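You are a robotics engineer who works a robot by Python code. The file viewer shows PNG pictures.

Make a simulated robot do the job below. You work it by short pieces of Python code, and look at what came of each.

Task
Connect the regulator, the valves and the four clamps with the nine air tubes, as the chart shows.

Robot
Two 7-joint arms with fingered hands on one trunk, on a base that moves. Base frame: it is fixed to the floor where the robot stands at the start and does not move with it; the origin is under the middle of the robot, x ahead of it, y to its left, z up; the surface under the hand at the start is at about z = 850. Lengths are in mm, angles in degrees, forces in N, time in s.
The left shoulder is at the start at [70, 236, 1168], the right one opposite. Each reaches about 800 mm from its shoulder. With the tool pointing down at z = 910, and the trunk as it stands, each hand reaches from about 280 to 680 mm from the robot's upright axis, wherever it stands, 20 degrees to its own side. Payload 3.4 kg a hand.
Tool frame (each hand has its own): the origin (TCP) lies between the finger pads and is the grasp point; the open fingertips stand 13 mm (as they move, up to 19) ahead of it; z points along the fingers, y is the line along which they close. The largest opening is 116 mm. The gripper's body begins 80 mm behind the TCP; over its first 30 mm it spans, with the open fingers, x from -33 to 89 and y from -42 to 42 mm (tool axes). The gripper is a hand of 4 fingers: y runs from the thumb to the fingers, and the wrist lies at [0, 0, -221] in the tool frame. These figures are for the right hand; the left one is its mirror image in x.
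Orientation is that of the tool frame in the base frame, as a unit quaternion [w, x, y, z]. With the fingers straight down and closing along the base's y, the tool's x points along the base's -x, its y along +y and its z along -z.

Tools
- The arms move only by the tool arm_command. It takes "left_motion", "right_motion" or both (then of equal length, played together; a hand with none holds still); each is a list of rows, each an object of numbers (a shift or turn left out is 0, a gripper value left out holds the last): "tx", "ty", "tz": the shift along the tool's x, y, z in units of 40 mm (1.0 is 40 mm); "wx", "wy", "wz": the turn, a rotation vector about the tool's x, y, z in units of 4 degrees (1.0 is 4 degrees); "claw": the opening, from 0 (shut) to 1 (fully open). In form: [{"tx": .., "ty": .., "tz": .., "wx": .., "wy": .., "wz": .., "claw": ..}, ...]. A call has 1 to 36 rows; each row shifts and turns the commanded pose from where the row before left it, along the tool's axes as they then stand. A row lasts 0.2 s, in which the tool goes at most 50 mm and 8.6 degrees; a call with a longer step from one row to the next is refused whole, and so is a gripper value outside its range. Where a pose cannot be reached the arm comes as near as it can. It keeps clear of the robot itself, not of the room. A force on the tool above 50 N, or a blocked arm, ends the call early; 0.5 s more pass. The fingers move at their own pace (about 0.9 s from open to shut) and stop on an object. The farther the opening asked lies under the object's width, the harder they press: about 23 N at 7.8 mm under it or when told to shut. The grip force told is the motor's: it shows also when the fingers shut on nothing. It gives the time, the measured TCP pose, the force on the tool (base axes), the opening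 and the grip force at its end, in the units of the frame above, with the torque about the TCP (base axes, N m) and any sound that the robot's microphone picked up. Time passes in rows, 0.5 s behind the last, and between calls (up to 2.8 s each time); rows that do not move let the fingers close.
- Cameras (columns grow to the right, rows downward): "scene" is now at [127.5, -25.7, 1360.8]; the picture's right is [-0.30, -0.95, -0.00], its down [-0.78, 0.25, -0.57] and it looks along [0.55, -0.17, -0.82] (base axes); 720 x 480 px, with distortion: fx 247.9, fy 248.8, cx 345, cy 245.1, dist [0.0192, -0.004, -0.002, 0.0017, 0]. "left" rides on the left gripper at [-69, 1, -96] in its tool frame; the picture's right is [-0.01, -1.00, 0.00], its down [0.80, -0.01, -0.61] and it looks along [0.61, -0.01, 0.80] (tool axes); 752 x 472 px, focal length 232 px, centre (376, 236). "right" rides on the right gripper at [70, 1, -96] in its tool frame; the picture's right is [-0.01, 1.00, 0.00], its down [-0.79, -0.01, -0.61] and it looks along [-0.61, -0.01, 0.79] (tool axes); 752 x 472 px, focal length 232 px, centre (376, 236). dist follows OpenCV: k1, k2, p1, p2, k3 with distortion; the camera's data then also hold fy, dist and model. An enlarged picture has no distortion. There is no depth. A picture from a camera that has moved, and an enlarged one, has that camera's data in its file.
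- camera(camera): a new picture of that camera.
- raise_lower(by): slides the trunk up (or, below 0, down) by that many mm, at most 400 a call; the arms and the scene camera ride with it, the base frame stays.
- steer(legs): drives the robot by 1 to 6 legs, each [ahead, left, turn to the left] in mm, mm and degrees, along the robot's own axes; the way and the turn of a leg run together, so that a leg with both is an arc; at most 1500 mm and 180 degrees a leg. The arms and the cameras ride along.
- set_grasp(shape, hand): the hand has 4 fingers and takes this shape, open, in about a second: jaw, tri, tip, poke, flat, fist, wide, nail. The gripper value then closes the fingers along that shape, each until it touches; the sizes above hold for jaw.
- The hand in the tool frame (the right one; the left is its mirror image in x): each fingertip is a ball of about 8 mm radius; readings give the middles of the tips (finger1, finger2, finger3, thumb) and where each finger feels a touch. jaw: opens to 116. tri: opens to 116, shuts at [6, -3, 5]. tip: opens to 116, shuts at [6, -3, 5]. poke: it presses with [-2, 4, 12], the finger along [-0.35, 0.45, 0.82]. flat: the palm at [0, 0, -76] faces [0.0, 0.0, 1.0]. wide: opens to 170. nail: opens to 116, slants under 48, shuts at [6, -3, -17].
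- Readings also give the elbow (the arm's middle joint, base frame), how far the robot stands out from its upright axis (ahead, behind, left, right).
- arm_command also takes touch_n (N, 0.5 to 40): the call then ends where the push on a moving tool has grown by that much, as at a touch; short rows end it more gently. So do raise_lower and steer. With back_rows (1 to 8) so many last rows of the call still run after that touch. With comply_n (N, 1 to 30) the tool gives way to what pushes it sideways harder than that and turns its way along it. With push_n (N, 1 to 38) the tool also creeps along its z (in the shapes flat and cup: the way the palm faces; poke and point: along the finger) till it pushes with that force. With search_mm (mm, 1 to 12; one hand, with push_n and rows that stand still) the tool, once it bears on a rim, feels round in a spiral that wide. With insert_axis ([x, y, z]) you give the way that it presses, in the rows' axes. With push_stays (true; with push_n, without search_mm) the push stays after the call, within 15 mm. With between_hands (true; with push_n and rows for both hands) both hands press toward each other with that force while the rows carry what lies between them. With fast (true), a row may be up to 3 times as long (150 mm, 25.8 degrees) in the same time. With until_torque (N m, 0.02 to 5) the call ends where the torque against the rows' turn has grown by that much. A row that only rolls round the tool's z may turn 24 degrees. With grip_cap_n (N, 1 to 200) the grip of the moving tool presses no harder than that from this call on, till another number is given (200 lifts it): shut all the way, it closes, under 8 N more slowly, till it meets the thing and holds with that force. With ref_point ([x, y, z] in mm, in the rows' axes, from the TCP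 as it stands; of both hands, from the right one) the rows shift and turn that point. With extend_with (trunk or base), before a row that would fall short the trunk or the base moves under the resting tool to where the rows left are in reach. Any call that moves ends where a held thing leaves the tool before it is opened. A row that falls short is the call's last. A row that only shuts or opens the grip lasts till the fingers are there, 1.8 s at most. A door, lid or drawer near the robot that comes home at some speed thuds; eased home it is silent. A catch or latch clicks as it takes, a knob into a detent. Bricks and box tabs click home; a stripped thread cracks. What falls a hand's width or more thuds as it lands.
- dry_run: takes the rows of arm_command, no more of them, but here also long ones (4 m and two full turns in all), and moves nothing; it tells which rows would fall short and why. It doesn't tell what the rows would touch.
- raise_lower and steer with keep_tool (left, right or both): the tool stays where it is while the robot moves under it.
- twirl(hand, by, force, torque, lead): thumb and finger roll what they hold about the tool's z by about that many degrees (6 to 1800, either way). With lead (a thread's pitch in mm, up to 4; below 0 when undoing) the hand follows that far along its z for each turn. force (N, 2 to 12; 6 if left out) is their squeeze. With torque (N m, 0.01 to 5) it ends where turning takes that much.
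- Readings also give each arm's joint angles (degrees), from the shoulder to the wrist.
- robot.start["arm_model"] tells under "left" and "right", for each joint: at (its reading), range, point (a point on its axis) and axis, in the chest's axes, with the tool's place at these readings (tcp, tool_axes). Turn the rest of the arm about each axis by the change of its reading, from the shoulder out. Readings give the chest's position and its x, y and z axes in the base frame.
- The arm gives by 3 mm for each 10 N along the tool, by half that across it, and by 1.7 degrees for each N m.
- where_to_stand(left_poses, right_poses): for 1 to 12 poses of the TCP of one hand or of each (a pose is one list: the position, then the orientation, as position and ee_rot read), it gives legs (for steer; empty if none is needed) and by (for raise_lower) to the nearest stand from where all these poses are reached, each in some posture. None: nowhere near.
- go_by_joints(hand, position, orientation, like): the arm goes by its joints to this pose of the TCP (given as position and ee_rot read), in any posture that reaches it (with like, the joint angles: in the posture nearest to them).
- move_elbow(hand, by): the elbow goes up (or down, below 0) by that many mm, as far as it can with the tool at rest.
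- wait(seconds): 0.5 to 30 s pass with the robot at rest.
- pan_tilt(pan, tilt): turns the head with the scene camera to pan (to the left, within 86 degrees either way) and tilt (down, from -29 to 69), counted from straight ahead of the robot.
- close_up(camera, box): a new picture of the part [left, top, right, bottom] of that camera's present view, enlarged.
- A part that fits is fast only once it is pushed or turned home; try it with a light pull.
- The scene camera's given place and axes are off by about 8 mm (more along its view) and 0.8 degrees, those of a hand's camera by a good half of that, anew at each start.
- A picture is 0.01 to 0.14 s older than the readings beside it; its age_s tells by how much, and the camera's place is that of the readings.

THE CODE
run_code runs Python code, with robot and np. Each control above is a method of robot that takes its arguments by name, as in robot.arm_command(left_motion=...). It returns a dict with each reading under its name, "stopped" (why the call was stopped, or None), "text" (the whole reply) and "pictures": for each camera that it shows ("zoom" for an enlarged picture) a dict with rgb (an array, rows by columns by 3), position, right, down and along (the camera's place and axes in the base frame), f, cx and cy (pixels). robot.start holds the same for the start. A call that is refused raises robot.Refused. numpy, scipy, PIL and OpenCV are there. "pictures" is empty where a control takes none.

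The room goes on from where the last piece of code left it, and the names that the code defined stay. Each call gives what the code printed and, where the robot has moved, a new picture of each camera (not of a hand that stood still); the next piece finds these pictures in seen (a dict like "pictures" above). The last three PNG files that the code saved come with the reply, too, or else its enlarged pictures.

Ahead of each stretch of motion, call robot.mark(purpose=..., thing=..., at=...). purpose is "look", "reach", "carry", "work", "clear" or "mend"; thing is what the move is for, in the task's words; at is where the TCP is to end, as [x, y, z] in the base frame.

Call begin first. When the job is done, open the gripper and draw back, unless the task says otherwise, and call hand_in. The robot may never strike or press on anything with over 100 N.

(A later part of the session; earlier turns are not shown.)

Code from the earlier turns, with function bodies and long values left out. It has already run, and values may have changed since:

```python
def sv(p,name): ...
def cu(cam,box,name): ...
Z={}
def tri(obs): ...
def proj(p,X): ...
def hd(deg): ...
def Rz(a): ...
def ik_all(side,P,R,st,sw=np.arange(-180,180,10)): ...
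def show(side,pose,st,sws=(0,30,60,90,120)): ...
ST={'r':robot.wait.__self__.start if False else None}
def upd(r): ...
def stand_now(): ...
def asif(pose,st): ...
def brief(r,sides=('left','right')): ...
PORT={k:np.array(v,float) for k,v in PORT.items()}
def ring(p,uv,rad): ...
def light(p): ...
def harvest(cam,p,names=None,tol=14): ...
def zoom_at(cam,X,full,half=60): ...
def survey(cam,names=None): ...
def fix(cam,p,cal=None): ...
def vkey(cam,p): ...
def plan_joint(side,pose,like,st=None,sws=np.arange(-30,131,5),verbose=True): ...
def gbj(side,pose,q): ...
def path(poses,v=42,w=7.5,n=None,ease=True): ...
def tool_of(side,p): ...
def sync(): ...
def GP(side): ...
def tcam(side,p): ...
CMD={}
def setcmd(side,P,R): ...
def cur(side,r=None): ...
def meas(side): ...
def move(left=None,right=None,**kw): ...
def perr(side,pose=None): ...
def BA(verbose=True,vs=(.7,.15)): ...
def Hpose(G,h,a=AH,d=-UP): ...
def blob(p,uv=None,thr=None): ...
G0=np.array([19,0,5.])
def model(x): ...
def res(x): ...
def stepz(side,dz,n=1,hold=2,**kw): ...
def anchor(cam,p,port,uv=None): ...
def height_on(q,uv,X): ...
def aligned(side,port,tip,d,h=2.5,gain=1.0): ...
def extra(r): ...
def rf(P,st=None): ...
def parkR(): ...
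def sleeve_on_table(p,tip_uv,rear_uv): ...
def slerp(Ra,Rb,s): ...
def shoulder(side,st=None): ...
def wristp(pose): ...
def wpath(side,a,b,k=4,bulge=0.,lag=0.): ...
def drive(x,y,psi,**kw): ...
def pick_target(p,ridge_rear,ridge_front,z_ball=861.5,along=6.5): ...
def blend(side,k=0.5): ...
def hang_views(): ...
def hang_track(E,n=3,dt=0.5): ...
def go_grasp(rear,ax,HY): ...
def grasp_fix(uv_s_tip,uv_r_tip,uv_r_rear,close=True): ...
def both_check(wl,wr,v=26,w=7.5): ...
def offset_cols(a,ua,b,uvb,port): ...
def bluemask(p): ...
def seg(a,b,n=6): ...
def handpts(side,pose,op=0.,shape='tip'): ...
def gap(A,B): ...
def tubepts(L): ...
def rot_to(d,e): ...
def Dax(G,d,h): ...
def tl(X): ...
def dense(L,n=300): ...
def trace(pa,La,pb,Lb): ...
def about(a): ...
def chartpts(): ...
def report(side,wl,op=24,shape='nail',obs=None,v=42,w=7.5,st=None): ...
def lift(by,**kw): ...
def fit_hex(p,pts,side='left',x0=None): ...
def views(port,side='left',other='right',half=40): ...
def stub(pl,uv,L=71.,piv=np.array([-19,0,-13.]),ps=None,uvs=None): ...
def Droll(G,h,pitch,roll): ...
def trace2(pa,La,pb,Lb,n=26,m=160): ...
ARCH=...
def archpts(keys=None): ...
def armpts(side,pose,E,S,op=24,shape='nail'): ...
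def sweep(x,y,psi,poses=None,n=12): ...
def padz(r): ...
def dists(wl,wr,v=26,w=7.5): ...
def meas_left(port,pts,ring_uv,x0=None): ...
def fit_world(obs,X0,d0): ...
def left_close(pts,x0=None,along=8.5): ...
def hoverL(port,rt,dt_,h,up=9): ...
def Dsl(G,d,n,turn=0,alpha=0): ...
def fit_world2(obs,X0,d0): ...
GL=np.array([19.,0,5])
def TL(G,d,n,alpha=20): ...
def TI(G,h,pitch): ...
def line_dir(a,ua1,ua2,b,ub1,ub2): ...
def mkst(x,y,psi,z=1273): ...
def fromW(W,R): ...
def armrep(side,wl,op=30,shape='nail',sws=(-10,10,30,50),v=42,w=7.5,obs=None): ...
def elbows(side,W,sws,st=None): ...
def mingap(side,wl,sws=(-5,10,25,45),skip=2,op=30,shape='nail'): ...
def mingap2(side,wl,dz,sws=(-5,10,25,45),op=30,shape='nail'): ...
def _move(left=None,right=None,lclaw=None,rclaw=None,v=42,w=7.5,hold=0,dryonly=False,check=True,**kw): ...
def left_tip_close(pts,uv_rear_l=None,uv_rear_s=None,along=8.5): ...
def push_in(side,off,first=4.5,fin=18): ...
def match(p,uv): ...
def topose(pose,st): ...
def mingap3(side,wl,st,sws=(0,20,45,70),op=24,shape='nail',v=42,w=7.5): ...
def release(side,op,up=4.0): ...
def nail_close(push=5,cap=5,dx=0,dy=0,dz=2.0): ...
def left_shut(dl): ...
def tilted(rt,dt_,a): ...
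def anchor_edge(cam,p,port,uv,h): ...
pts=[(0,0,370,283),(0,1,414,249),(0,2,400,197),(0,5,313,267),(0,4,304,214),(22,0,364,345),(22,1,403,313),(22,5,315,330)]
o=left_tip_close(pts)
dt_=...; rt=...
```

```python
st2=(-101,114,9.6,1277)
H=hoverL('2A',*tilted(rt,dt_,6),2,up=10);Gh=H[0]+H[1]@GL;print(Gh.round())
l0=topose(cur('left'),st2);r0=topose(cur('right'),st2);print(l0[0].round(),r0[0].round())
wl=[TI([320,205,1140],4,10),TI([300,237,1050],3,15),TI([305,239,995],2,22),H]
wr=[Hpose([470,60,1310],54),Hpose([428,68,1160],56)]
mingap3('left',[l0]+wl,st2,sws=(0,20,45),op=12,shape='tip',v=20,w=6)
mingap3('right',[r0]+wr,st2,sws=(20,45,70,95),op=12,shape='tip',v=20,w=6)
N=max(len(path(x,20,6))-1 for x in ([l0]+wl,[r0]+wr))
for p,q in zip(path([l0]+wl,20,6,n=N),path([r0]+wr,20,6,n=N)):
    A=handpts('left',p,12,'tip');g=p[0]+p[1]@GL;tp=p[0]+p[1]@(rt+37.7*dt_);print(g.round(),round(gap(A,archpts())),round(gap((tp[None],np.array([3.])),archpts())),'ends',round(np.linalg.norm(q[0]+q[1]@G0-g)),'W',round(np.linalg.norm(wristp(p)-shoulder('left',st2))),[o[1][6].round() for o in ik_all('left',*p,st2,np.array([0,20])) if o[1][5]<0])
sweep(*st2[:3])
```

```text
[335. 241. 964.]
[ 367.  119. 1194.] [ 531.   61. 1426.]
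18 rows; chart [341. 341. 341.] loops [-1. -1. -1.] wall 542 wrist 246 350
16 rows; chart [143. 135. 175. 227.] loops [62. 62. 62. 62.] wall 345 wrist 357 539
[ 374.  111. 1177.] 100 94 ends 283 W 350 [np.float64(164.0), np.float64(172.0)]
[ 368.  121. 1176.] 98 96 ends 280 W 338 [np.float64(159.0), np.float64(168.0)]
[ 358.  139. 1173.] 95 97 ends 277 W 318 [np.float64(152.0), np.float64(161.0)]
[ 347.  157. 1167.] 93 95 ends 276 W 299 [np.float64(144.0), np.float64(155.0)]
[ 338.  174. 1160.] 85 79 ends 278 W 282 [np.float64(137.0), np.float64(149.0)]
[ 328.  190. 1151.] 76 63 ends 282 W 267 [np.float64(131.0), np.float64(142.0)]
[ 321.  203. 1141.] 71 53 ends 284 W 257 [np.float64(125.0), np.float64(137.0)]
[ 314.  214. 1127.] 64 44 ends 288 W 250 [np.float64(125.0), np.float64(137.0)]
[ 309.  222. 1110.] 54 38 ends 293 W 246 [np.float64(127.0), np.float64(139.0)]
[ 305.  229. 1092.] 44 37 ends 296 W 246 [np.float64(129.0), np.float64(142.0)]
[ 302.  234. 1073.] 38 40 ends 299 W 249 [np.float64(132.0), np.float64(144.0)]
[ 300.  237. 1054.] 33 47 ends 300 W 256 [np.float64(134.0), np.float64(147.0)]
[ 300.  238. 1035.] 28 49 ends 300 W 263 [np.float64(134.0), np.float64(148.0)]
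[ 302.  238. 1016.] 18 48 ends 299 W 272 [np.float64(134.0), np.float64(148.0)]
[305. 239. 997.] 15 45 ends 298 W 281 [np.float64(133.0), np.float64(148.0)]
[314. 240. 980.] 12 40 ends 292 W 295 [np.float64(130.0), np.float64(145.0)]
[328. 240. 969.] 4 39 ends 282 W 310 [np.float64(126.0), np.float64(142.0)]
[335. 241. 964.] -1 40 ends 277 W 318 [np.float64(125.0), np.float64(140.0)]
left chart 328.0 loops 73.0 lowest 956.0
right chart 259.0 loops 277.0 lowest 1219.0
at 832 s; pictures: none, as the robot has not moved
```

```python
robot.mark(purpose='carry',thing='blue tube end to valve 2 port A',at=[340,240,965])
r=drive(-122,111,9.6);brief(r)
wl=[TI([320,205,1140],4,10),TI([300,237,1050],3,15),TI([305,239,995],2,22),H]
wr=[Hpose([460,60,1310],54),Hpose([428,68,1160],56)]
if both_check(wl,wr,v=20,w=6):
    r=move(left=wl,right=wr,v=20,w=6,hold=1);brief(r);perr('left')
    Z['l']=cu('left',[346,230,416,310],'a.png')
    fr=robot.camera(camera='right')['pictures']['right'];print(proj(fr,PORT['2A']));Z['r']=zoom_at('right',PORT['2A']+[0,0,15],fr,35);sv(Z['r'],'b.png')
```

```text
t 834.2 stopped: None | base [-118.0, 113.0, 9.6] chest z 1277.7
  left [350.6, 115.0, 1192.4] F [-1.0, -0.2, -0.4] w 0.1 gf 23.2 q [ 13.  -5. -62. 118. -64. -66. 167.] E [ -12.  318. 1016.]
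  right [516.5, 56.2, 1424.1] F [-0.7, 0.4, 0.0] w 5.0 gf 10.0 q [115.  31. -68.  57.  99. -89. -99.] E [ 224. -190. 1392.]
  > left_touch: [-, [19.4, 3.6, 2.6], [19.4, -8.2, 3.8], -]
  > right_touch: [[16.0, 7.5, 5.9], -, -, [16.1, -4.2, 5.7]]
  > stops so far: 1, the hardest at 51 N
ends apart max 304 hands apart min 182
t 838.4 stopped: None | base [-118.0, 113.0, 9.6] chest z 1276.0
  left [338.5, 238.6, 984.3] F [0.0, 0.6, -0.5] w 0.1 gf 22.9 q [  5.  22. -50. 123. -29. -68. 140.] E [ -65.  440. 1015.]
  right [432.0, 75.8, 1176.5] F [0.4, -0.9, -0.3] w 5.5 gf 10.4 q [ 87.  59. -74. 112.  87. -61. -82.] E [ 186. -299. 1274.]
  > left_touch: [-, [19.4, 4.3, 2.2], [19.0, -8.7, 4.5], -]
  > right_touch: [[16.2, 6.5, 4.8], -, -, [16.0, -4.2, 5.2]]
  > left joints allow a turn about the tool's z of: [360.0, -60.0]
  > right joints allow a turn about the tool's z of: [250.0, -90.0]
  > stops so far: 1, the hardest at 51 N
  err left [-1.4 -1.4  0.9] [-0.1 -0.2 -0.1]
[540.36  10.57]
at 838 s; pictures: scene, right, left, a.png, b.png
```

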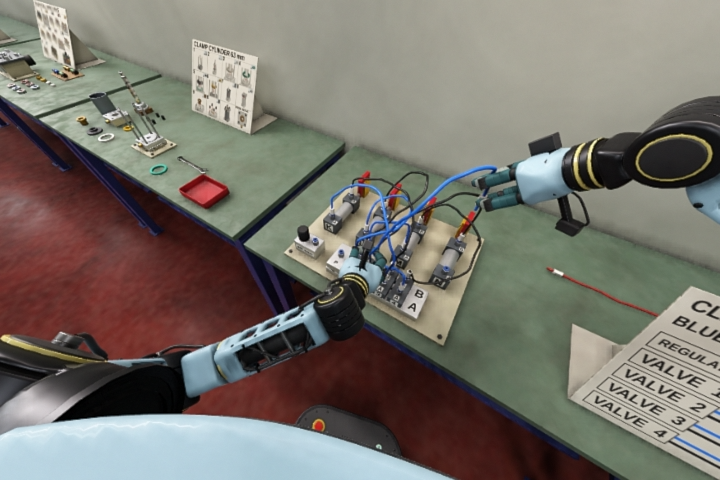

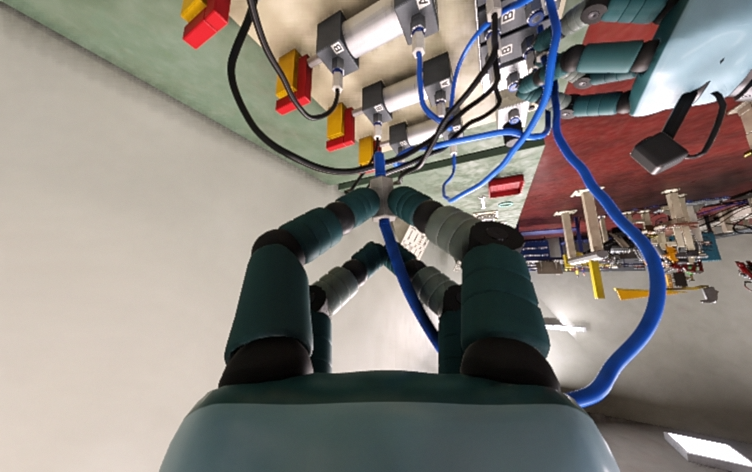

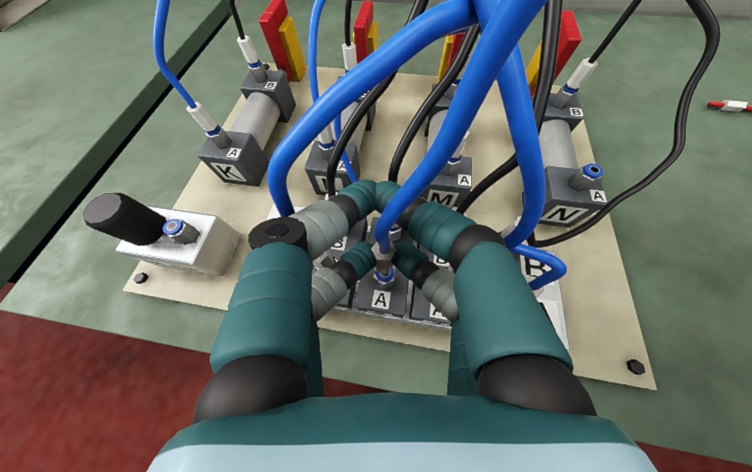

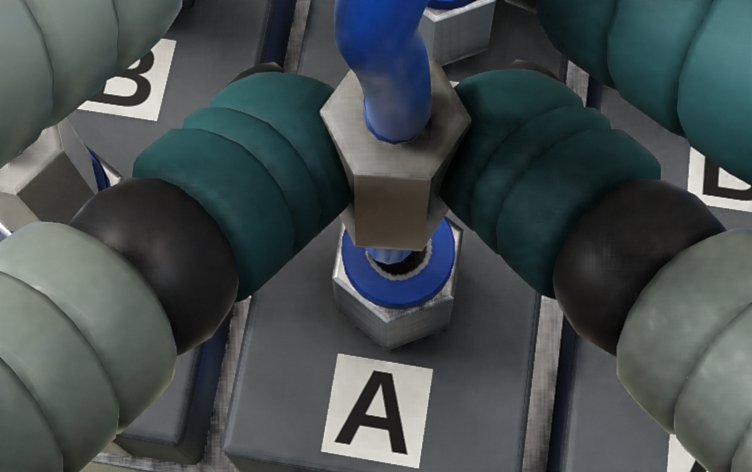

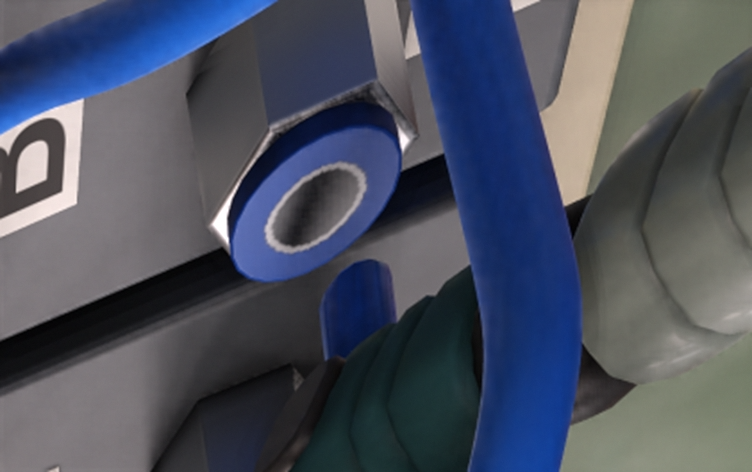

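```python
pts=[(0,0,430,179),(0,1,472,119),(0,2,433,60),(0,5,355,175),(0,4,320,112),(22,0,423,250),(22,5,355,248)]
tipW,dW=meas_left('2A',pts,(399.5,249),x0=[11,0,1,0,-28,0])
A=anchor('left',Z['l'],'2A',(399.5,249));B=anchor('right',Z['r'],'2A',(316,207))
print('in right',proj(B,tipW),proj(B,tipW-10*dW),'in left',proj(A,tipW))
t2,e=tri([(A,*proj(A,tipW)),(B,359,283)]);print(t2-PORT['2A'],e)
```

```text
rear [11.8 -1.8 -0.1] tip [45.5 -2.9 16.7] tip fwd tilt 26.5 side tilt -1.6 rms 0.9
anchor shift [0.1  0.23 0.03] tip [-1.73  1.32 10.44] dir [-0.03  0.01 -1.  ] tilt 1.9
in right [350.97 292.77] [360.87 375.99] in left [388.85 239.34]
[-2.06  1.18 10.19] [0.41, 0.41]
at 838 s; pictures: none, as the robot has not moved
```

```python
robot.mark(purpose='work',thing='blue tube end into valve 2 port A',at=[340,237,955])
r=push_in('left',np.array([-1.9,1.25,10.3]))
Z['l']=cu('left',[346,230,416,310],'a.png')
fr=robot.camera(camera='right')['pictures']['right'];Z['r']=zoom_at('right',PORT['2A']+[0,0,15],fr,35);sv(Z['r'],'b.png')
```

```text
enter None [341.1, 237.7, 968.4] [-0.6, 0.9, 4.2] []
 home None [340.7, 238.0, 957.7] [0.2, 2.2, 16.9] hand depth 15.4 gf 23.2 ['heard: snap']
at 842 s; pictures: scene, left, a.png, b.png
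```

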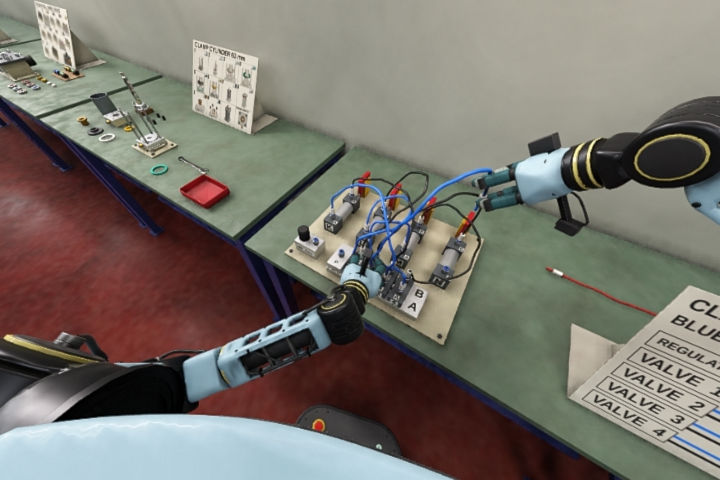

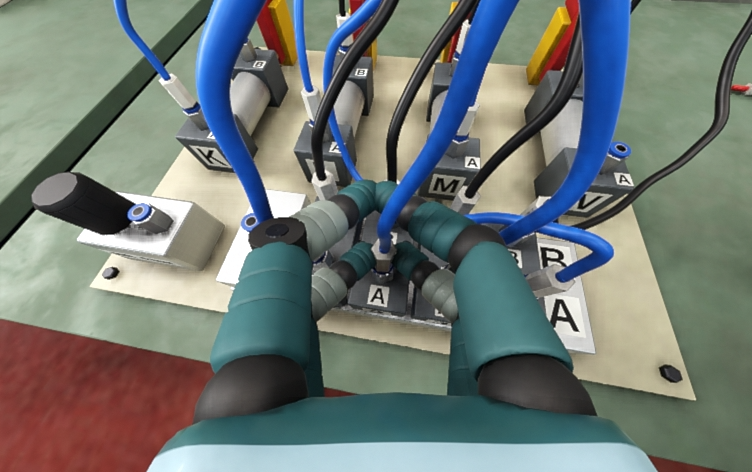

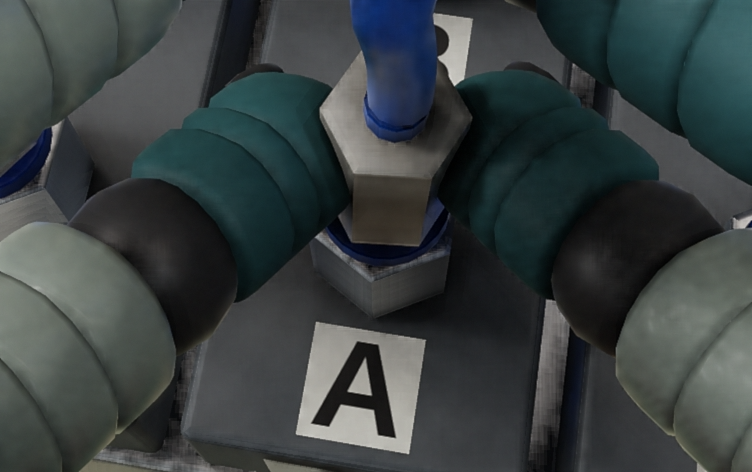

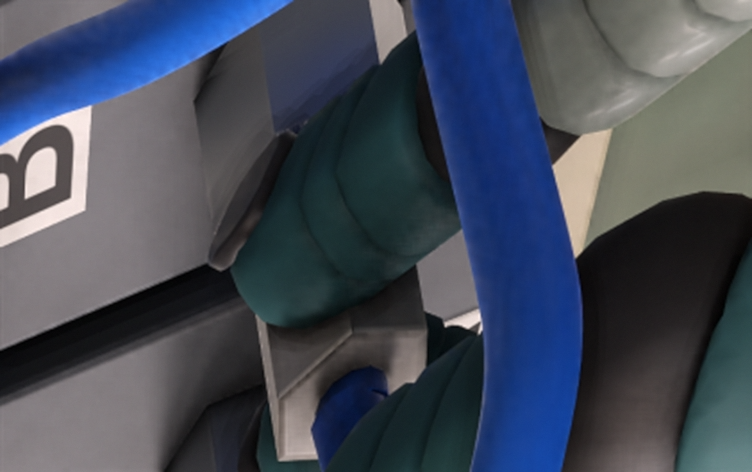

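```python
for h in (10,20,30,40,50,60,70,80):
    o=[]
    for up in (42,16):
        Hh=Hpose(PORT['NA']+[0,0,up],h);A=handpts('right',Hh,12,'tip');o.append({k:round(gap(A,archpts([k]))) for k in ('4B','2B','4A','3B','1B')})
    print(h,o,'W',round(np.linalg.norm(wristp(Hh)-shoulder('right'))))
pl=fix('left',seen['left']);ps=fix('scene',seen['scene'])
print([tuple(np.round(proj(pl,X))) for X in ARCH['4B']])
Z['s']=cu('scene',[390,190,510,310],'a.png');print([tuple(int(v) for v in proj(fix('scene',Z['s']),X)) for X in ARCH['4B']])
```

```text
10 [{'4B': 26, '2B': 69, '4A': 71, '3B': 58, '1B': 92}, {'4B': 6, '2B': 70, '4A': 67, '3B': 63, '1B': 105}] W 374
20 [{'4B': 26, '2B': 69, '4A': 76, '3B': 58, '1B': 97}, {'4B': 7, '2B': 69, '4A': 72, '3B': 62, '1B': 109}] W 371
30 [{'4B': 24, '2B': 70, '4A': 79, '3B': 61, '1B': 103}, {'4B': 7, '2B': 70, '4A': 76, '3B': 63, '1B': 114}] W 373
40 [{'4B': 20, '2B': 70, '4A': 78, '3B': 65, '1B': 110}, {'4B': 7, '2B': 70, '4A': 77, '3B': 67, '1B': 120}] W 381
50 [{'4B': 15, '2B': 64, '4A': 77, '3B': 70, '1B': 115}, {'4B': 0, '2B': 64, '4A': 76, '3B': 72, '1B': 127}] W 393
60 [{'4B': 8, '2B': 58, '4A': 77, '3B': 76, '1B': 117}, {'4B': -7, '2B': 59, '4A': 76, '3B': 78, '1B': 133}] W 409
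70 [{'4B': 3, '2B': 55, '4A': 79, '3B': 79, '1B': 119}, {'4B': -7, '2B': 55, '4A': 77, '3B': 85, '1B': 135}] W 428
80 [{'4B': 0, '2B': 53, '4A': 81, '3B': 79, '1B': 119}, {'4B': -7, '2B': 53, '4A': 80, '3B': 88, '1B': 135}] W 449
[(np.float64(560.0), np.float64(203.0)), (np.float64(571.0), np.float64(230.0)), (np.float64(630.0), np.float64(212.0)), (np.float64(667.0), np.float64(182.0)), (np.float64(705.0), np.float64(151.0)), (np.float64(728.0), np.float64(107.0)), (np.float64(767.0), np.float64(37.0)), (np.float64(801.0), np.float64(-43.0)), (np.float64(765.0), np.float64(-94.0)), (np.float64(709.0), np.float64(-123.0)), (np.float64(639.0), np.float64(-137.0)), (np.float64(560.0), np.float64(-101.0)), (np.float64(491.0), np.float64(-19.0))]
[(200, 323), (237, 368), (294, 367), (351, 355), (407, 340), (450, 305), (469, 248), (482, 193), (460, 143), (421, 103), (376, 67), (321, 57), (268, 82)]
at 842 s; pictures: a.png
```

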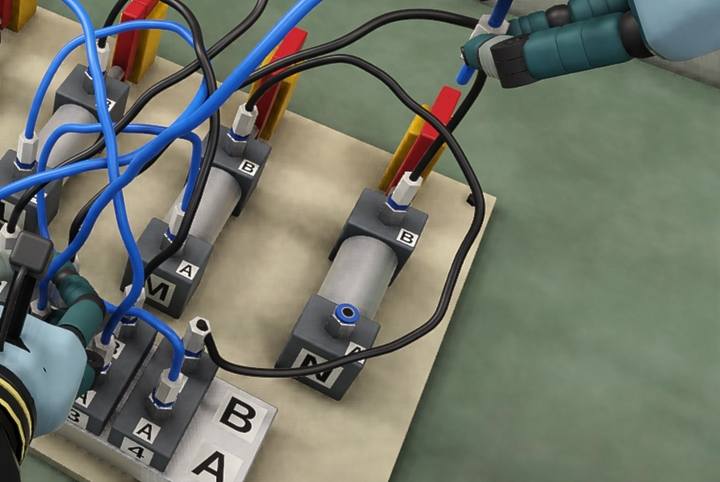

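```python
robot.mark(purpose='clear',thing='blue tube end in valve 2 port A',at=[270,235,995])
r=release('left',22,up=4.0);blend('left',0.9)
P,R=cur('left');wl=[(P-35*R[:,2]*[1,1,0.3],R),(P+[-75,0,35],Rz(-6)@R)]
wr=[Hpose([424,58,1050],42),Hpose(PORT['NA']+[0,0,42],32)]
mingap3('right',[cur('right')]+wr,stand_now(),sws=(20,45,70),op=12,shape='tip',v=20,w=6)
mingap3('left',[cur('left')]+wl,stand_now(),sws=(0,20,45),op=22,shape='tip',v=20,w=6)
r=move(left=wl,v=20,w=6);brief(r,['left'])
robot.mark(purpose='carry',thing='blue tube end to clamp N port A',at=[435,63,986])
r=move(right=wr,v=20,w=6,hold=1);brief(r,['right']);perr('right')
Z['r']=cu('right',[316,100,446,230],'a.png')
fl=robot.camera(camera='left')['pictures']['left'];Z['l']=zoom_at('left',PORT['NA']+[0,0,20],fl,45);sv(Z['l'],'b.png')
fs=robot.camera(camera='scene')['pictures']['scene'];Z['s']=zoom_at('scene',PORT['NA']+[0,0,20],fs,25);sv(Z['s'],'c.png')
```

```text
12 rows; chart [159. 152. 160.] loops [23. 23. 23.] wall 440 wrist 346 374
7 rows; chart [429. 429. 429.] loops [-4. -4. -4.] wall 576 wrist 267 347
t 845.8 stopped: None | base [-118.0, 113.0, 9.6] chest z 1277.6
  left [266.4, 236.5, 988.6] F [0.0, -0.7, 0.2] w 22.3 gf 0.2 q [ -5.  32. -53. 137. -33. -66. 141.] E [-118.  478. 1033.]
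  > right_touch: [[16.2, 5.5, 5.5], -, -, [15.6, -4.3, 5.0]]
  > left joints allow a turn about the tool's z of: [360.0, -80.0]
  > stops so far: 1, the hardest at 51 N
t 847.3 stopped: stopped in row 6 (right hand): the held thing left the tool; the commanded pose is now the measured one | base [-118.0, 113.0, 9.6] chest z 1277.4
  right [428.1, 65.4, 1119.9] F [0.0, 0.1, 0.9] w 0.2 gf 0.1 q [ 82.  62. -80. 118.  74. -55. -69.] E [ 175. -308. 1262.]
  > right joints allow a turn about the tool's z of: [240.0, -100.0]
  > stops so far: 1, the hardest at 51 N
  > stopped in row 6 (right hand): the held thing left the tool; the commanded pose is now the measured one
  err right [0. 0. 0.] [0. 0. 0.]
at 848 s; pictures: scene, right, left, a.png, b.png, c.png
```

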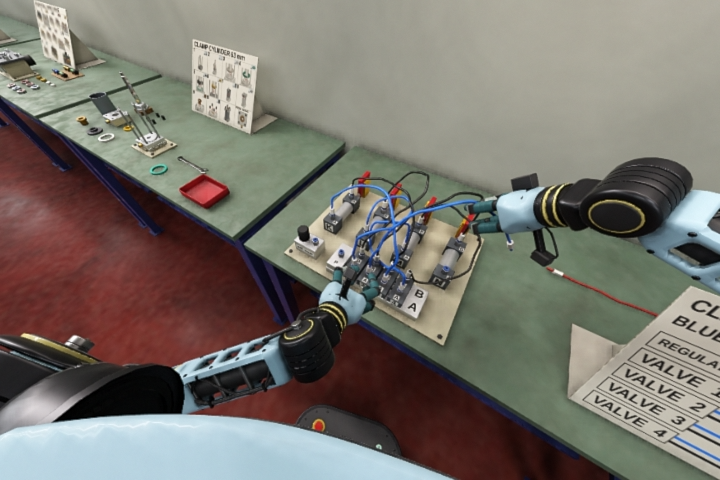

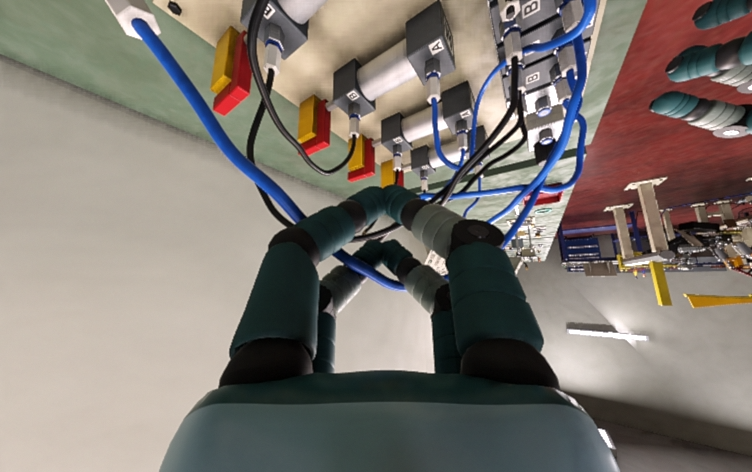

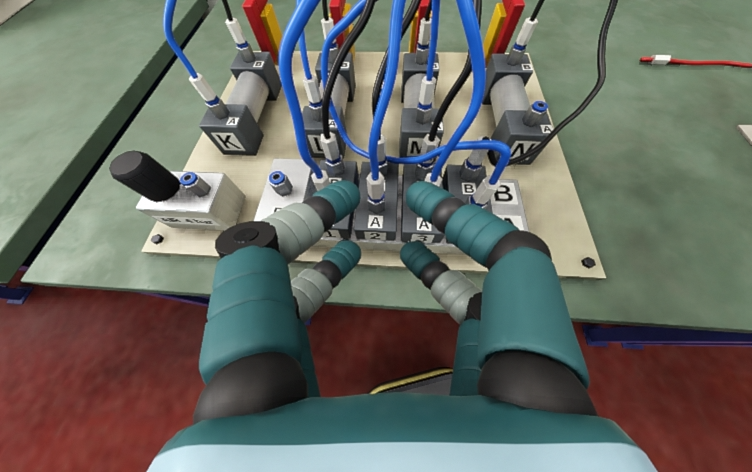

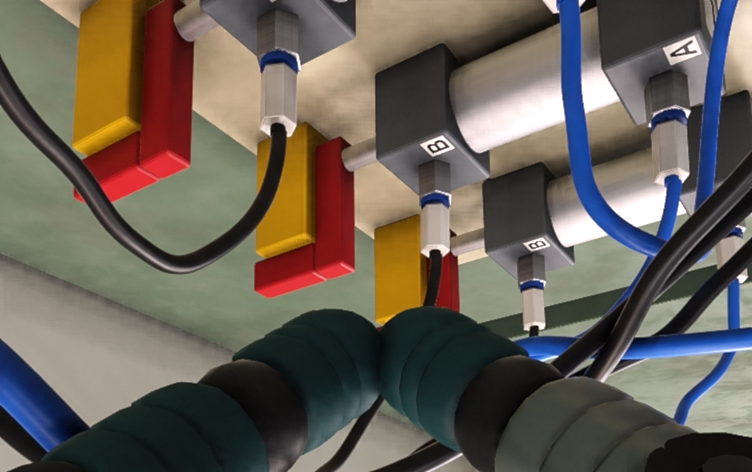

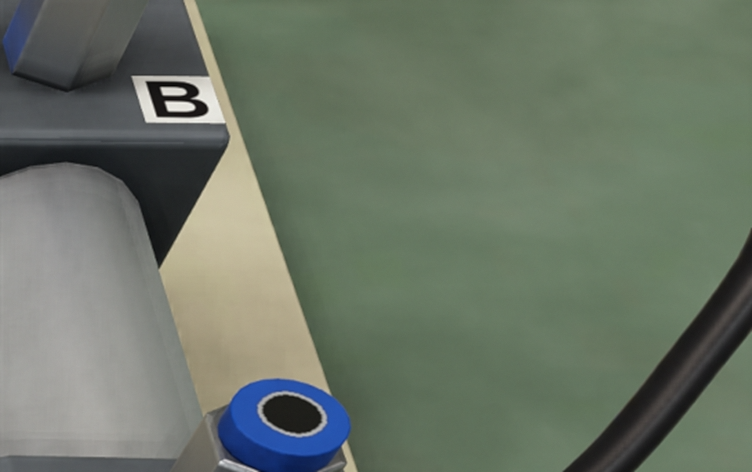

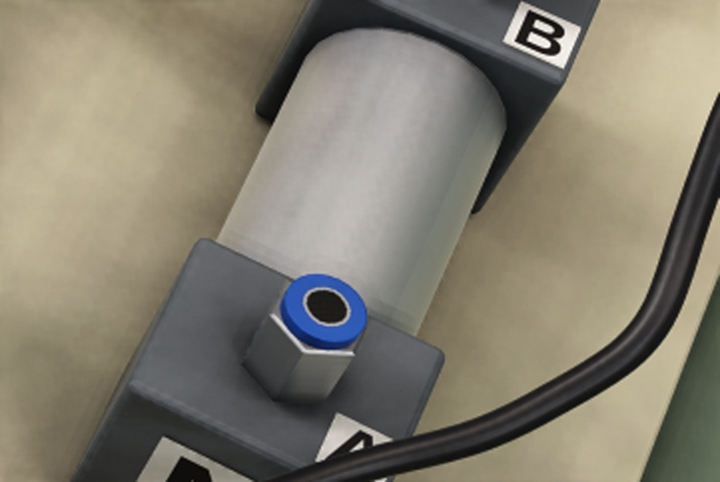

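```python
upd(robot.wait(seconds=1.0))
Z['s']=cu('scene',[490,222,535,262],'a.png')
Z['r']=cu('right',[90,0,190,62],'b.png')
Z['s1']=cu('scene',[340,160,560,310],'c.png')
```

```text
at 849 s; pictures: scene, a.png, b.png, c.png
```

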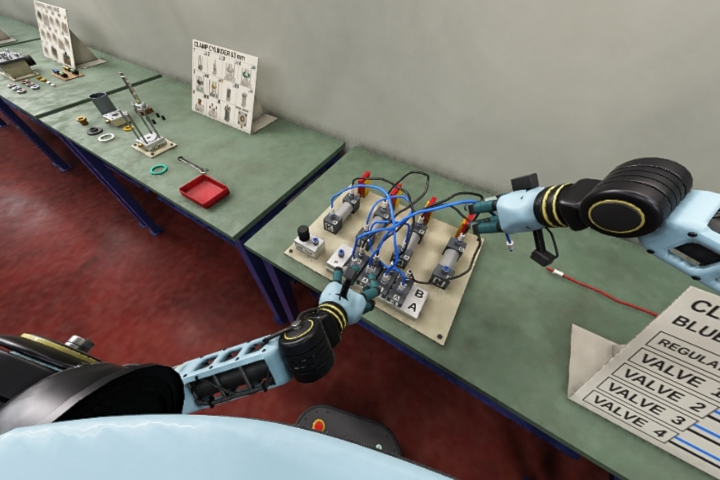

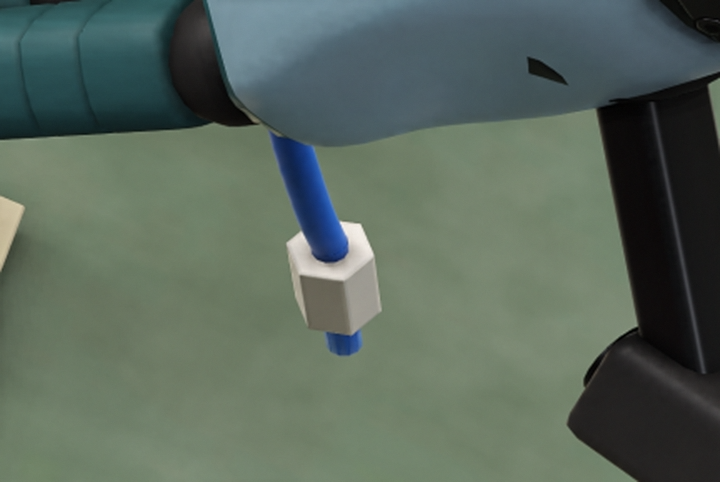

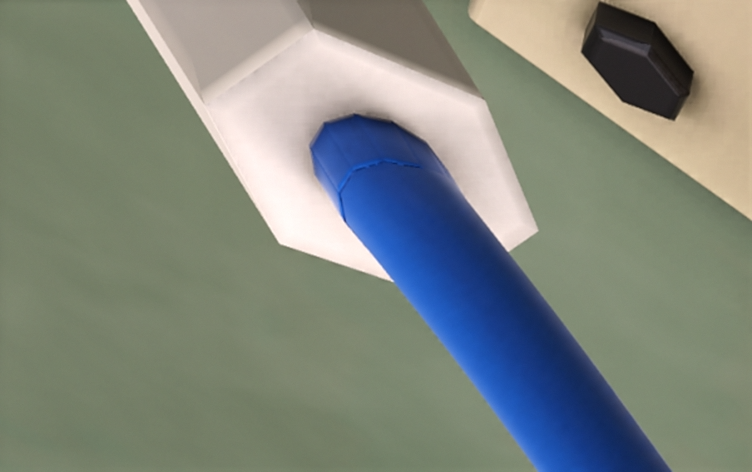

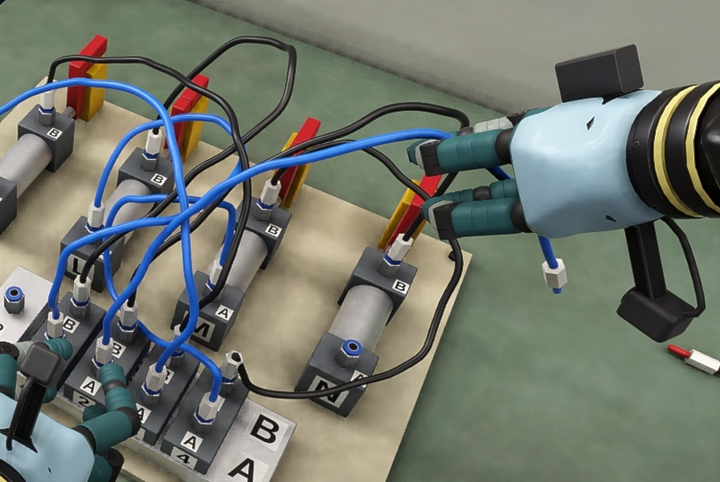

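```python
a,b=fix('scene',Z['s']),fix('right',Z['r'])
print(tri([(a,329,250),(b,370,160)]))
obs=[(a,0,0,344,281),(a,0,1,374,255),(a,0,2,358,223),(a,0,5,299,275),(a,0,4,287,243),(a,22,0,351,335),(a,22,5,308,329),(a,22,1,381,310),(a,37.7,None,345,345),(b,0,None,370,160)]
X,d,cs=fit_world2(obs,tri([(a,329,250),(b,370,160)])[0],np.array([0.2,-0.4,-0.9]))
print([np.round(proj(b,X+6.93*c)) for c in cs])
pa=fix('scene',Z['s1']);pb=fix('right',seen['right']) if 'right' in seen else fix('right',robot.camera(camera='right')['pictures']['right'])
Ls=[(105,338),(115,300),(140,275),(157,240),(200,205),(240,178),(290,162),(350,146),(400,135),(440,135),(470,152),(500,176),(540,235),(552,262)]
Lr=[(570,70),(580,100),(565,140),(545,180),(525,212),(505,240),(445,283),(405,290),(375,277),(345,258),(300,220),(255,180),(225,145),(185,85),(138,25)]
for uv in dense(Lr,22):
    B=dense(Ls,200);o=min((tri([(pb,*uv),(pa,*bb)])[1][0],i) for i,bb in enumerate(B));Y,e=tri([(pb,*uv),(pa,*B[o[1]])]);P,R=meas('right');print(np.round(uv),np.round(B[o[1]]),Y.round(),e[0],(R.T@(Y-P)).round())
for cc in cs:
    T=TL(X+8.5*d,d,-cc,25);z=T[1][:,2];print(cc.round(2),'tool az',np.degrees(np.arctan2(z[1],z[0])).round(),'pitch',np.degrees(np.arcsin(-z[2])).round(),'y',T[1][:,1].round(2))
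```

```text
(array([ 466.2 ,  -32.69, 1042.44]), [0.08, 0.08])
rear [ 466.5  -32.7 1042.3] dir [ 0.28 -0.47 -0.84] tilt 33.2 az -60.0 rms 0.8
[array([295.,  10.]), array([185.,  93.]), array([266., 237.]), array([435., 291.]), array([533., 219.]), array([474.,  83.])]
[570.  70.] [105. 338.] [336. 240. 948.] 1.16 [ 63. 184. 175.]
[580. 101.] [110. 318.] [333. 238. 984.] 0.05 [ 42. 185. 146.]
[568. 132.] [130. 285.] [ 344.  231. 1014.] 0.22 [ 20. 172. 126.]
[554. 161.] [151. 253.] [ 357.  223. 1041.] 0.05 [ -0. 157. 107.]
[539. 190.] [181. 221.] [ 370.  210. 1068.] 0.01 [-18. 139.  86.]
[521. 218.] [221. 190.] [ 382.  191. 1094.] 0.15 [-31. 117.  62.]
[501. 243.] [273. 167.] [ 393.  165. 1117.] 0.0 [-37.  92.  37.]
[474. 262.] [328. 152.] [ 405.  138. 1132.] 0.05 [-37.  66.  17.]
[448. 281.] [377. 140.] [ 413.  114. 1145.] 0.09 [-36.  43.  -0.]
[416. 288.] [535. 227.] [ 379.   24. 1146.] 0.07 [ 30.   9. -62.]
[385. 281.] [518. 202.] [ 397.   33. 1144.] 0.07 [ 18.   2. -48.]
[357. 265.] [508. 187.] [ 414.   37. 1138.] 0.01 [ 11.  -8. -34.]
[331. 246.] [492. 170.] [ 440.   43. 1127.] 0.01 [  2. -23. -11.]
[306. 225.] [501. 178.] [ 448.   34. 1116.] 0.0 [ 10. -36.  -5.]
[281. 203.] [501. 178.] [ 466.   29. 1102.] 0.01 [ 14. -52.  11.]
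[256. 181.] [497. 173.] [ 493.   25. 1083.] 0.03 [ 16. -75.  36.]
[235. 157.] [513. 195.] [ 486.   10. 1075.] 0.07 [ 33. -80.  31.]
[215. 131.] [526. 215.] [ 478.   -2. 1069.] 0.02 [ 48. -81.  26.]
[197. 103.] [540. 235.] [ 464.  -12. 1068.] 0.0 [ 61. -78.  16.]
[178.  77.] [545. 246.] [ 465.  -19. 1059.] 0.09 [ 70. -83.  19.]
[158.  51.] [548. 254.] [ 469.  -26. 1049.] 0.2 [ 79. -91.  25.]
[138.  25.] [552. 262.] [ 473.  -33. 1039.] 0.24 [ 87. -99.  30.]
[-0.9  -0.43 -0.06] tool az 11.0 pitch 18.0 y [-0.33  0.77 -0.55]
[-0.17 -0.88  0.44] tool az 66.0 pitch 49.0 y [-0.95  0.02 -0.32]
[ 0.74 -0.45  0.5 ] tool az 159.0 pitch 54.0 y [-0.62 -0.75  0.22]
[0.9  0.43 0.06] tool az -140.0 pitch 24.0 y [ 0.33 -0.77  0.55]
[ 0.17  0.88 -0.44] tool az -92.0 pitch -3.0 y [ 0.95 -0.02  0.32]
[-0.74  0.45 -0.5 ] tool az -38.0 pitch -6.0 y [ 0.62  0.75 -0.22]
at 849 s; pictures: none, as the robot has not moved
```

```python
P,R=meas('right');CMD['right']=(P,R);NOT=np.array([-19,0,-3.]);print((P+R@NOT).round(),np.degrees(np.arctan2(R[1,2],R[0,2])))
def ringR(X,h,a):
    Rr=Hpose([0,0,0],h,a)[1];return np.array(X,float)-Rr@NOT,Rr
RP=ringR([412,78,1168],50,82);show('right',RP,stand_now(),(45,70,95));move(right=[RP],v=12,w=5,dryonly=True)
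for Xs,ds in (([445,-5,1045],[0.15,-0.3,-0.94]),([435,-15,1060],[0.2,-0.4,-0.9])):
  for az in (-30,-10,10):
    T=TL(np.array(Xs,float),np.array(ds),hd(az),25);z=T[1][:,2];print(Xs,az,'az',np.degrees(np.arctan2(z[1],z[0])).round(),'pitch',np.degrees(np.arcsin(-z[2])).round(),'W',wristp(T).round(),round(np.linalg.norm(wristp(T)-shoulder('left'))),'hands',round(gap(handpts('left',T,38),handpts('right',RP,0))),'loops',round(gap(handpts('left',T,38),archpts())))
    show('left',T,stand_now(),(0,30,60))
```

```text
[ 436.   75. 1135.] 48.986654775541275
    70 [  83.   35.  -62.   94.   83. -106.  -74.] E [ 244. -204. 1261.] clr 175
    70 [ 83.  35. -62.  94. -97. 106. 106.] E [ 244. -204. 1261.] clr 175
    95 [106.  39. -93.  94. 101. -89. -75.] E [ 229. -221. 1341.] clr 238
    95 [106.  39. -93.  94. -79.  89. 105.] E [ 229. -221. 1341.] clr 238
8 rows; every row is in reach
[445, -5, 1045] -30 az -32.0 pitch 9.0 W [ 259.  114. 1097.] 463 hands -19 loops 32
    0 [ 16. -15. -42.  86.  -6. -26. 107.] E [  13.  283. 1034.] clr 120
    30 [ 33.  -2. -61.  86. -19. -31. 148.] E [  70.  350. 1056.] clr 142
    30 [ 33.  -2. -61.  86. 161.  31. -32.] E [  70.  350. 1056.] clr 142
    60 [ 53.   5. -83.  86. 157.  38.  -0.] E [ 126.  389. 1114.] clr 200
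[445, -5, 1045] -10 az -14.0 pitch 13.0 W [ 236.   52. 1113.] 477 hands -7 loops 37
    0 [ 17. -21. -49.  81. -45. -42. 150.] E [  18.  254. 1047.] clr 133
    0 [ 17. -21. -49.  81. 135.  42. -30.] E [  18.  254. 1047.] clr 133
    30 [ 35. -10. -67.  81. -34. -54. 169.] E [  79.  309. 1068.] clr 154
    30 [ 35. -10. -67.  81. 146.  54. -11.] E [  79.  309. 1068.] clr 154
    60 [  55.   -5.  -86.   81.  -20.  -62. -172.] E [ 135.  339. 1124.] clr 210
    60 [ 55.  -5. -86.  81. 160.  62.   8.] E [ 135.  339. 1124.] clr 210
[445, -5, 1045] 10 az 3.0 pitch 18.0 W [ 236.  -11. 1133.] 513 hands 7 loops 43
    30 [ 39. -23. -68.  67. 143.  73.   1.] E [  89.  254. 1098.] clr 184
    60 [  57.  -19.  -86.   67.  -15.  -79. -164.] E [ 135.  276. 1146.] clr 214
[435, -15, 1060] -30 az -31.0 pitch 3.0 W [ 244.  105. 1090.] 460 hands -8 loops 49
    0 [ 14. -14. -45.  87. -17. -21. 121.] E [   5.  284. 1031.] clr 117
    0 [ 14. -14. -45.  87. 163.  21. -59.] E [   5.  284. 1031.] clr 117
    30 [ 32.  -2. -63.  87. -33. -29. 164.] E [  65.  348. 1052.] clr 138
    30 [ 32.  -2. -63.  87. 147.  29. -16.] E [  65.  348. 1052.] clr 138
    60 [  52.    4.  -85.   87.  -34.  -40. -167.] E [ 125.  384. 1111.] clr 197
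    60 [ 52.   4. -85.  87. 146.  40.  13.] E [ 125.  384. 1111.] clr 197
[435, -15, 1060] -10 az -14.0 pitch 9.0 W [ 222.   44. 1113.] 473 hands 3 loops 53
    0 [ 16. -21. -51.  82. -51. -41. 160.] E [  11.  253. 1044.] clr 130
    0 [ 16. -21. -51.  82. 129.  41. -20.] E [  11.  253. 1044.] clr 130
    30 [ 34. -10. -68.  82. 141.  54.  -2.] E [  76.  307. 1065.] clr 151
    60 [  55.   -6.  -87.   82.  -25.  -65. -164.] E [ 134.  336. 1123.] clr 209
    60 [ 55.  -6. -87.  82. 155.  65.  16.] E [ 134.  336. 1123.] clr 209
[435, -15, 1060] 10 az 2.0 pitch 16.0 W [ 222.  -15. 1139.] 505 hands 16 loops 58
    30 [ 39. -22. -70.  70. 141.  73.   7.] E [  86.  255. 1095.] clr 181
    60 [  57.  -19.  -87.   70.  -17.  -81. -158.] E [ 135.  278. 1145.] clr 210
    60 [ 57. -19. -87.  70. 163.  81.  22.] E [ 135.  278. 1145.] clr 210
at 849 s; pictures: scene
```

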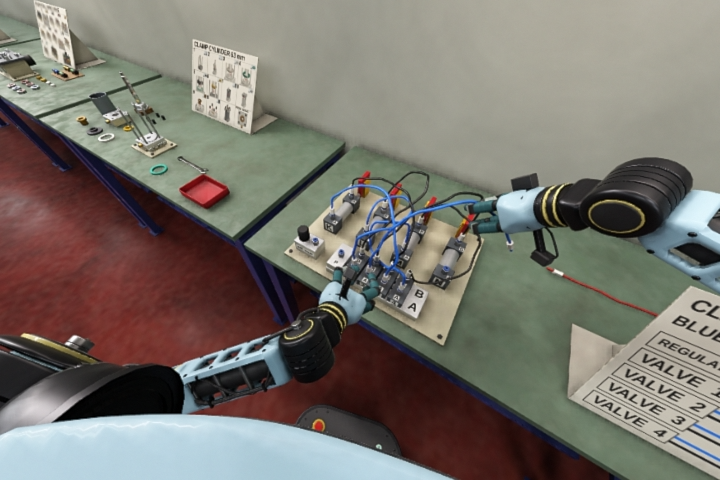

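```python
RP=ringR([364,125,1145],55,84);show('right',RP,stand_now(),(70,95))
wr=[ringR([405,88,1158],52,66),RP]
mingap3('right',[cur('right')]+wr,stand_now(),sws=(70,95),op=0,shape='tip',v=12,w=5)
robot.mark(purpose='mend',thing='slipped end of the blue tube: let it hang in free air',at=[float(x) for x in RP[0].round()])
r=move(right=wr,v=12,w=5,hold=3);brief(r,['right'])
Z['s1']=cu('scene',[340,160,560,360],'a.png')
```

```text
70 [  80.   29.  -64.  100.   82. -107.  -68.] E [ 251. -178. 1247.] clr 170
    70 [ 80.  29. -64. 100. -98. 107. 112.] E [ 251. -178. 1247.] clr 170
    95 [103.  34. -91. 100. 100. -89. -69.] E [ 241. -196. 1332.] clr 228
    95 [103.  34. -91. 100. -80.  89. 111.] E [ 241. -196. 1332.] clr 228
11 rows; chart [165. 207.] loops [43. 43.] wall 452 wrist 351 415
t 852.3 stopped: None | base [-118.0, 113.0, 9.6] chest z 1277.5
  right [353.1, 111.4, 1140.9] F [1.3, 0.1, -0.1] w 0.2 gf 23.1 q [ 95.  33. -82. 101.  94. -95. -67.] E [ 247. -192. 1305.]
  > right joints allow a turn about the tool's z of: [240.0, -100.0]
  > stops so far: 1, the hardest at 51 N
at 853 s; pictures: scene, right, a.png
```

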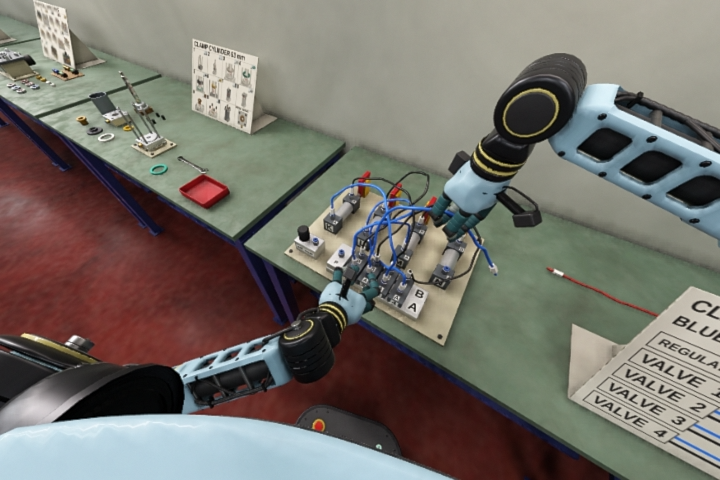

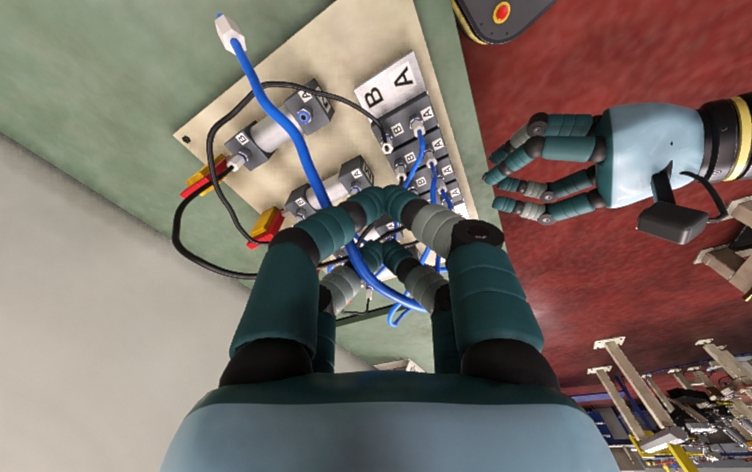

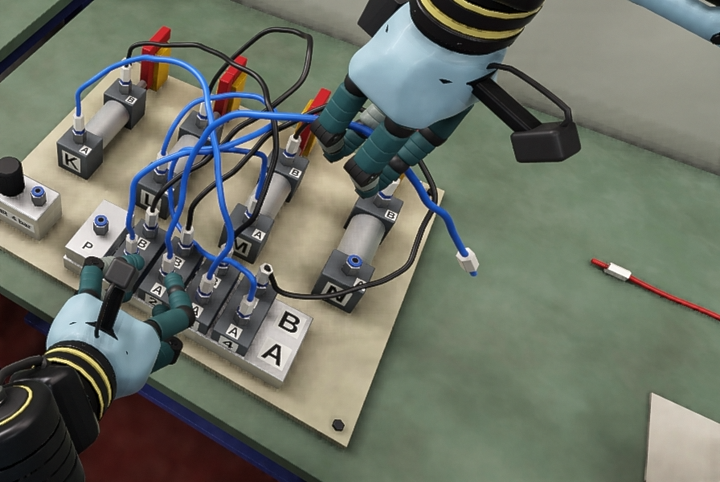

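```python
Z['s']=cu('scene',[478,258,510,282],'a.png')
Z['r']=cu('right',[195,5,270,60],'b.png')
```

```text
at 853 s; pictures: a.png, b.png
```

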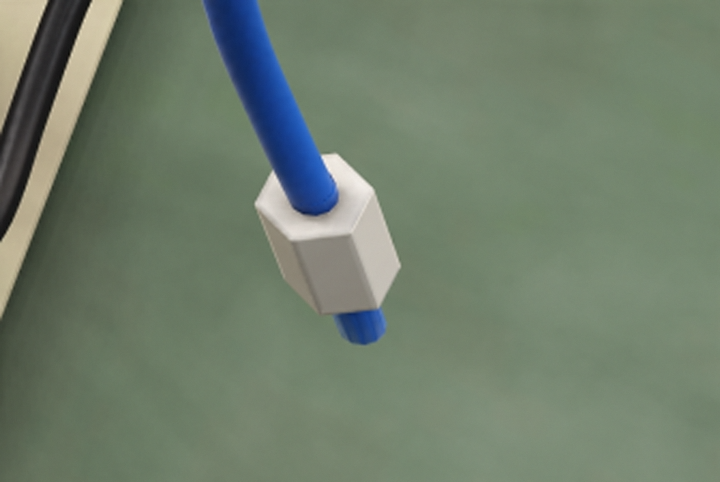

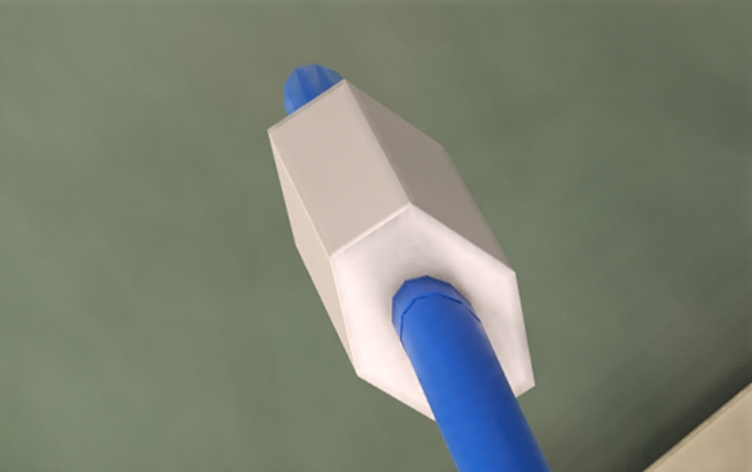

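```python
a,b=fix('scene',Z['s']),fix('right',Z['r'])
X0,e=tri([(a,313,197),(b,434,316)]);print(X0,e)
oa=[(a,0,0,352,234),(a,0,1,373,190),(a,0,2,335,153),(a,0,5,292,239),(a,0,4,255,204),(a,22,0,379,309),(a,22,5,321,314),(a,22,1,401,267)]
X,d,cs=fit_world2(oa+[(b,0,None,434,316)],X0,np.array([0.2,-0.4,-0.9]))
print([np.round(proj(b,X+6.93*c)) for c in cs],[np.round(proj(b,X+22*d+6.93*c)) for c in cs])
blend('right',0.9);RP=cur('right')
for i,cc in enumerate(cs):
    T=TL(X+8.5*d,d,-cc,25);z=T[1][:,2];az=np.degrees(np.arctan2(z[1],z[0]));print(i,cc.round(2),'tool az',az.round(),'pitch',np.degrees(np.arcsin(-z[2])).round(),'y',T[1][:,1].round(2))
    if -60<az<45:
        print('   W',wristp(T).round(),'hands',round(gap(handpts('left',T,38),handpts('right',RP,0))),{k:round(gap(handpts('left',T,38),archpts([k]))) for k in ('4B','4A','3A')})
        for st in (stand_now(),(-115,-15,3,1277),(-90,-60,0,1277),(-110,-60,10,1277)):
            print('  ',np.round(st),round(np.linalg.norm(wristp(T)-shoulder('left',st))),round(np.linalg.norm(wristp(RP)-shoulder('right',st))),[(o[0],o[1][4:].round().tolist()) for o in ik_all('left',*T,st,np.array([0,20,45])) if o[1][5]<0])
```

```text
[ 380.32   -0.96 1042.9 ] [0.09, 0.09]
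rear [ 380.2   -0.9 1043.2] dir [ 0.21 -0.53 -0.82] tilt 34.6 az -68.0 rms 1.2
[array([408., 193.]), array([326., 248.]), array([354., 366.]), array([456., 426.]), array([532., 375.]), array([512., 261.])] [array([336.,  64.]), array([259., 116.]), array([288., 233.]), array([387., 293.]), array([459., 245.]), array([437., 133.])]
0 [-0.74 -0.64  0.22] tool az 25.0 pitch 33.0 y [-0.64  0.56 -0.52]
   W [ 212.  -72. 1172.] hands 46 {'4B': 84, '4A': 126, '3A': 140}
   [-119.  111.   10. 1278.] 537 414 []
   [-115  -15    3 1277] 417 511 [(np.int64(20), [-38.0, -105.0, -167.0]), (np.int64(45), [-15.0, -113.0, -150.0])]
   [ -90  -60    0 1277] 359 536 [(np.int64(20), [-39.0, -108.0, -170.0])]
   [-110  -60   10 1277] 407 511 [(np.int64(20), [-36.0, -101.0, -170.0]), (np.int64(45), [-14.0, -109.0, -153.0])]
1 [ 0.19 -0.81  0.56] tool az 99.0 pitch 59.0 y [-0.96 -0.27 -0.07]
2 [ 0.92 -0.17  0.35] tool az -174.0 pitch 41.0 y [-0.32 -0.83  0.45]
3 [ 0.74  0.64 -0.22] tool az -126.0 pitch 9.0 y [ 0.64 -0.56  0.52]
4 [-0.19  0.81 -0.56] tool az -75.0 pitch -9.0 y [0.96 0.27 0.07]
5 [-0.92  0.17 -0.35] tool az -22.0 pitch 2.0 y [ 0.32  0.83 -0.45]
   W [ 176.   87. 1061.] hands 20 {'4B': 70, '4A': 93, '3A': 108}
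   [-119.  111.   10. 1278.] 438 414 [(np.int64(0), [-57.0, -28.0, 171.0]), (np.int64(45), [-46.0, -53.0, -160.0])]
   [-115  -15    3 1277] 349 511 [(np.int64(0), [-26.0, -20.0, 142.0]), (np.int64(45), [-48.0, -45.0, -163.0])]
   [ -90  -60    0 1277] 307 536 [(np.int64(0), [-10.0, -16.0, 127.0]), (np.int64(20), [-42.0, -24.0, 172.0]), (np.int64(45), [-52.0, -41.0, -161.0])]
   [-110  -60   10 1277] 353 511 [(np.int64(0), [3.0, -18.0, 114.0]), (np.int64(20), [-29.0, -22.0, 160.0]), (np.int64(45), [-44.0, -35.0, -166.0])]
at 853 s; pictures: none, as the robot has not moved
```

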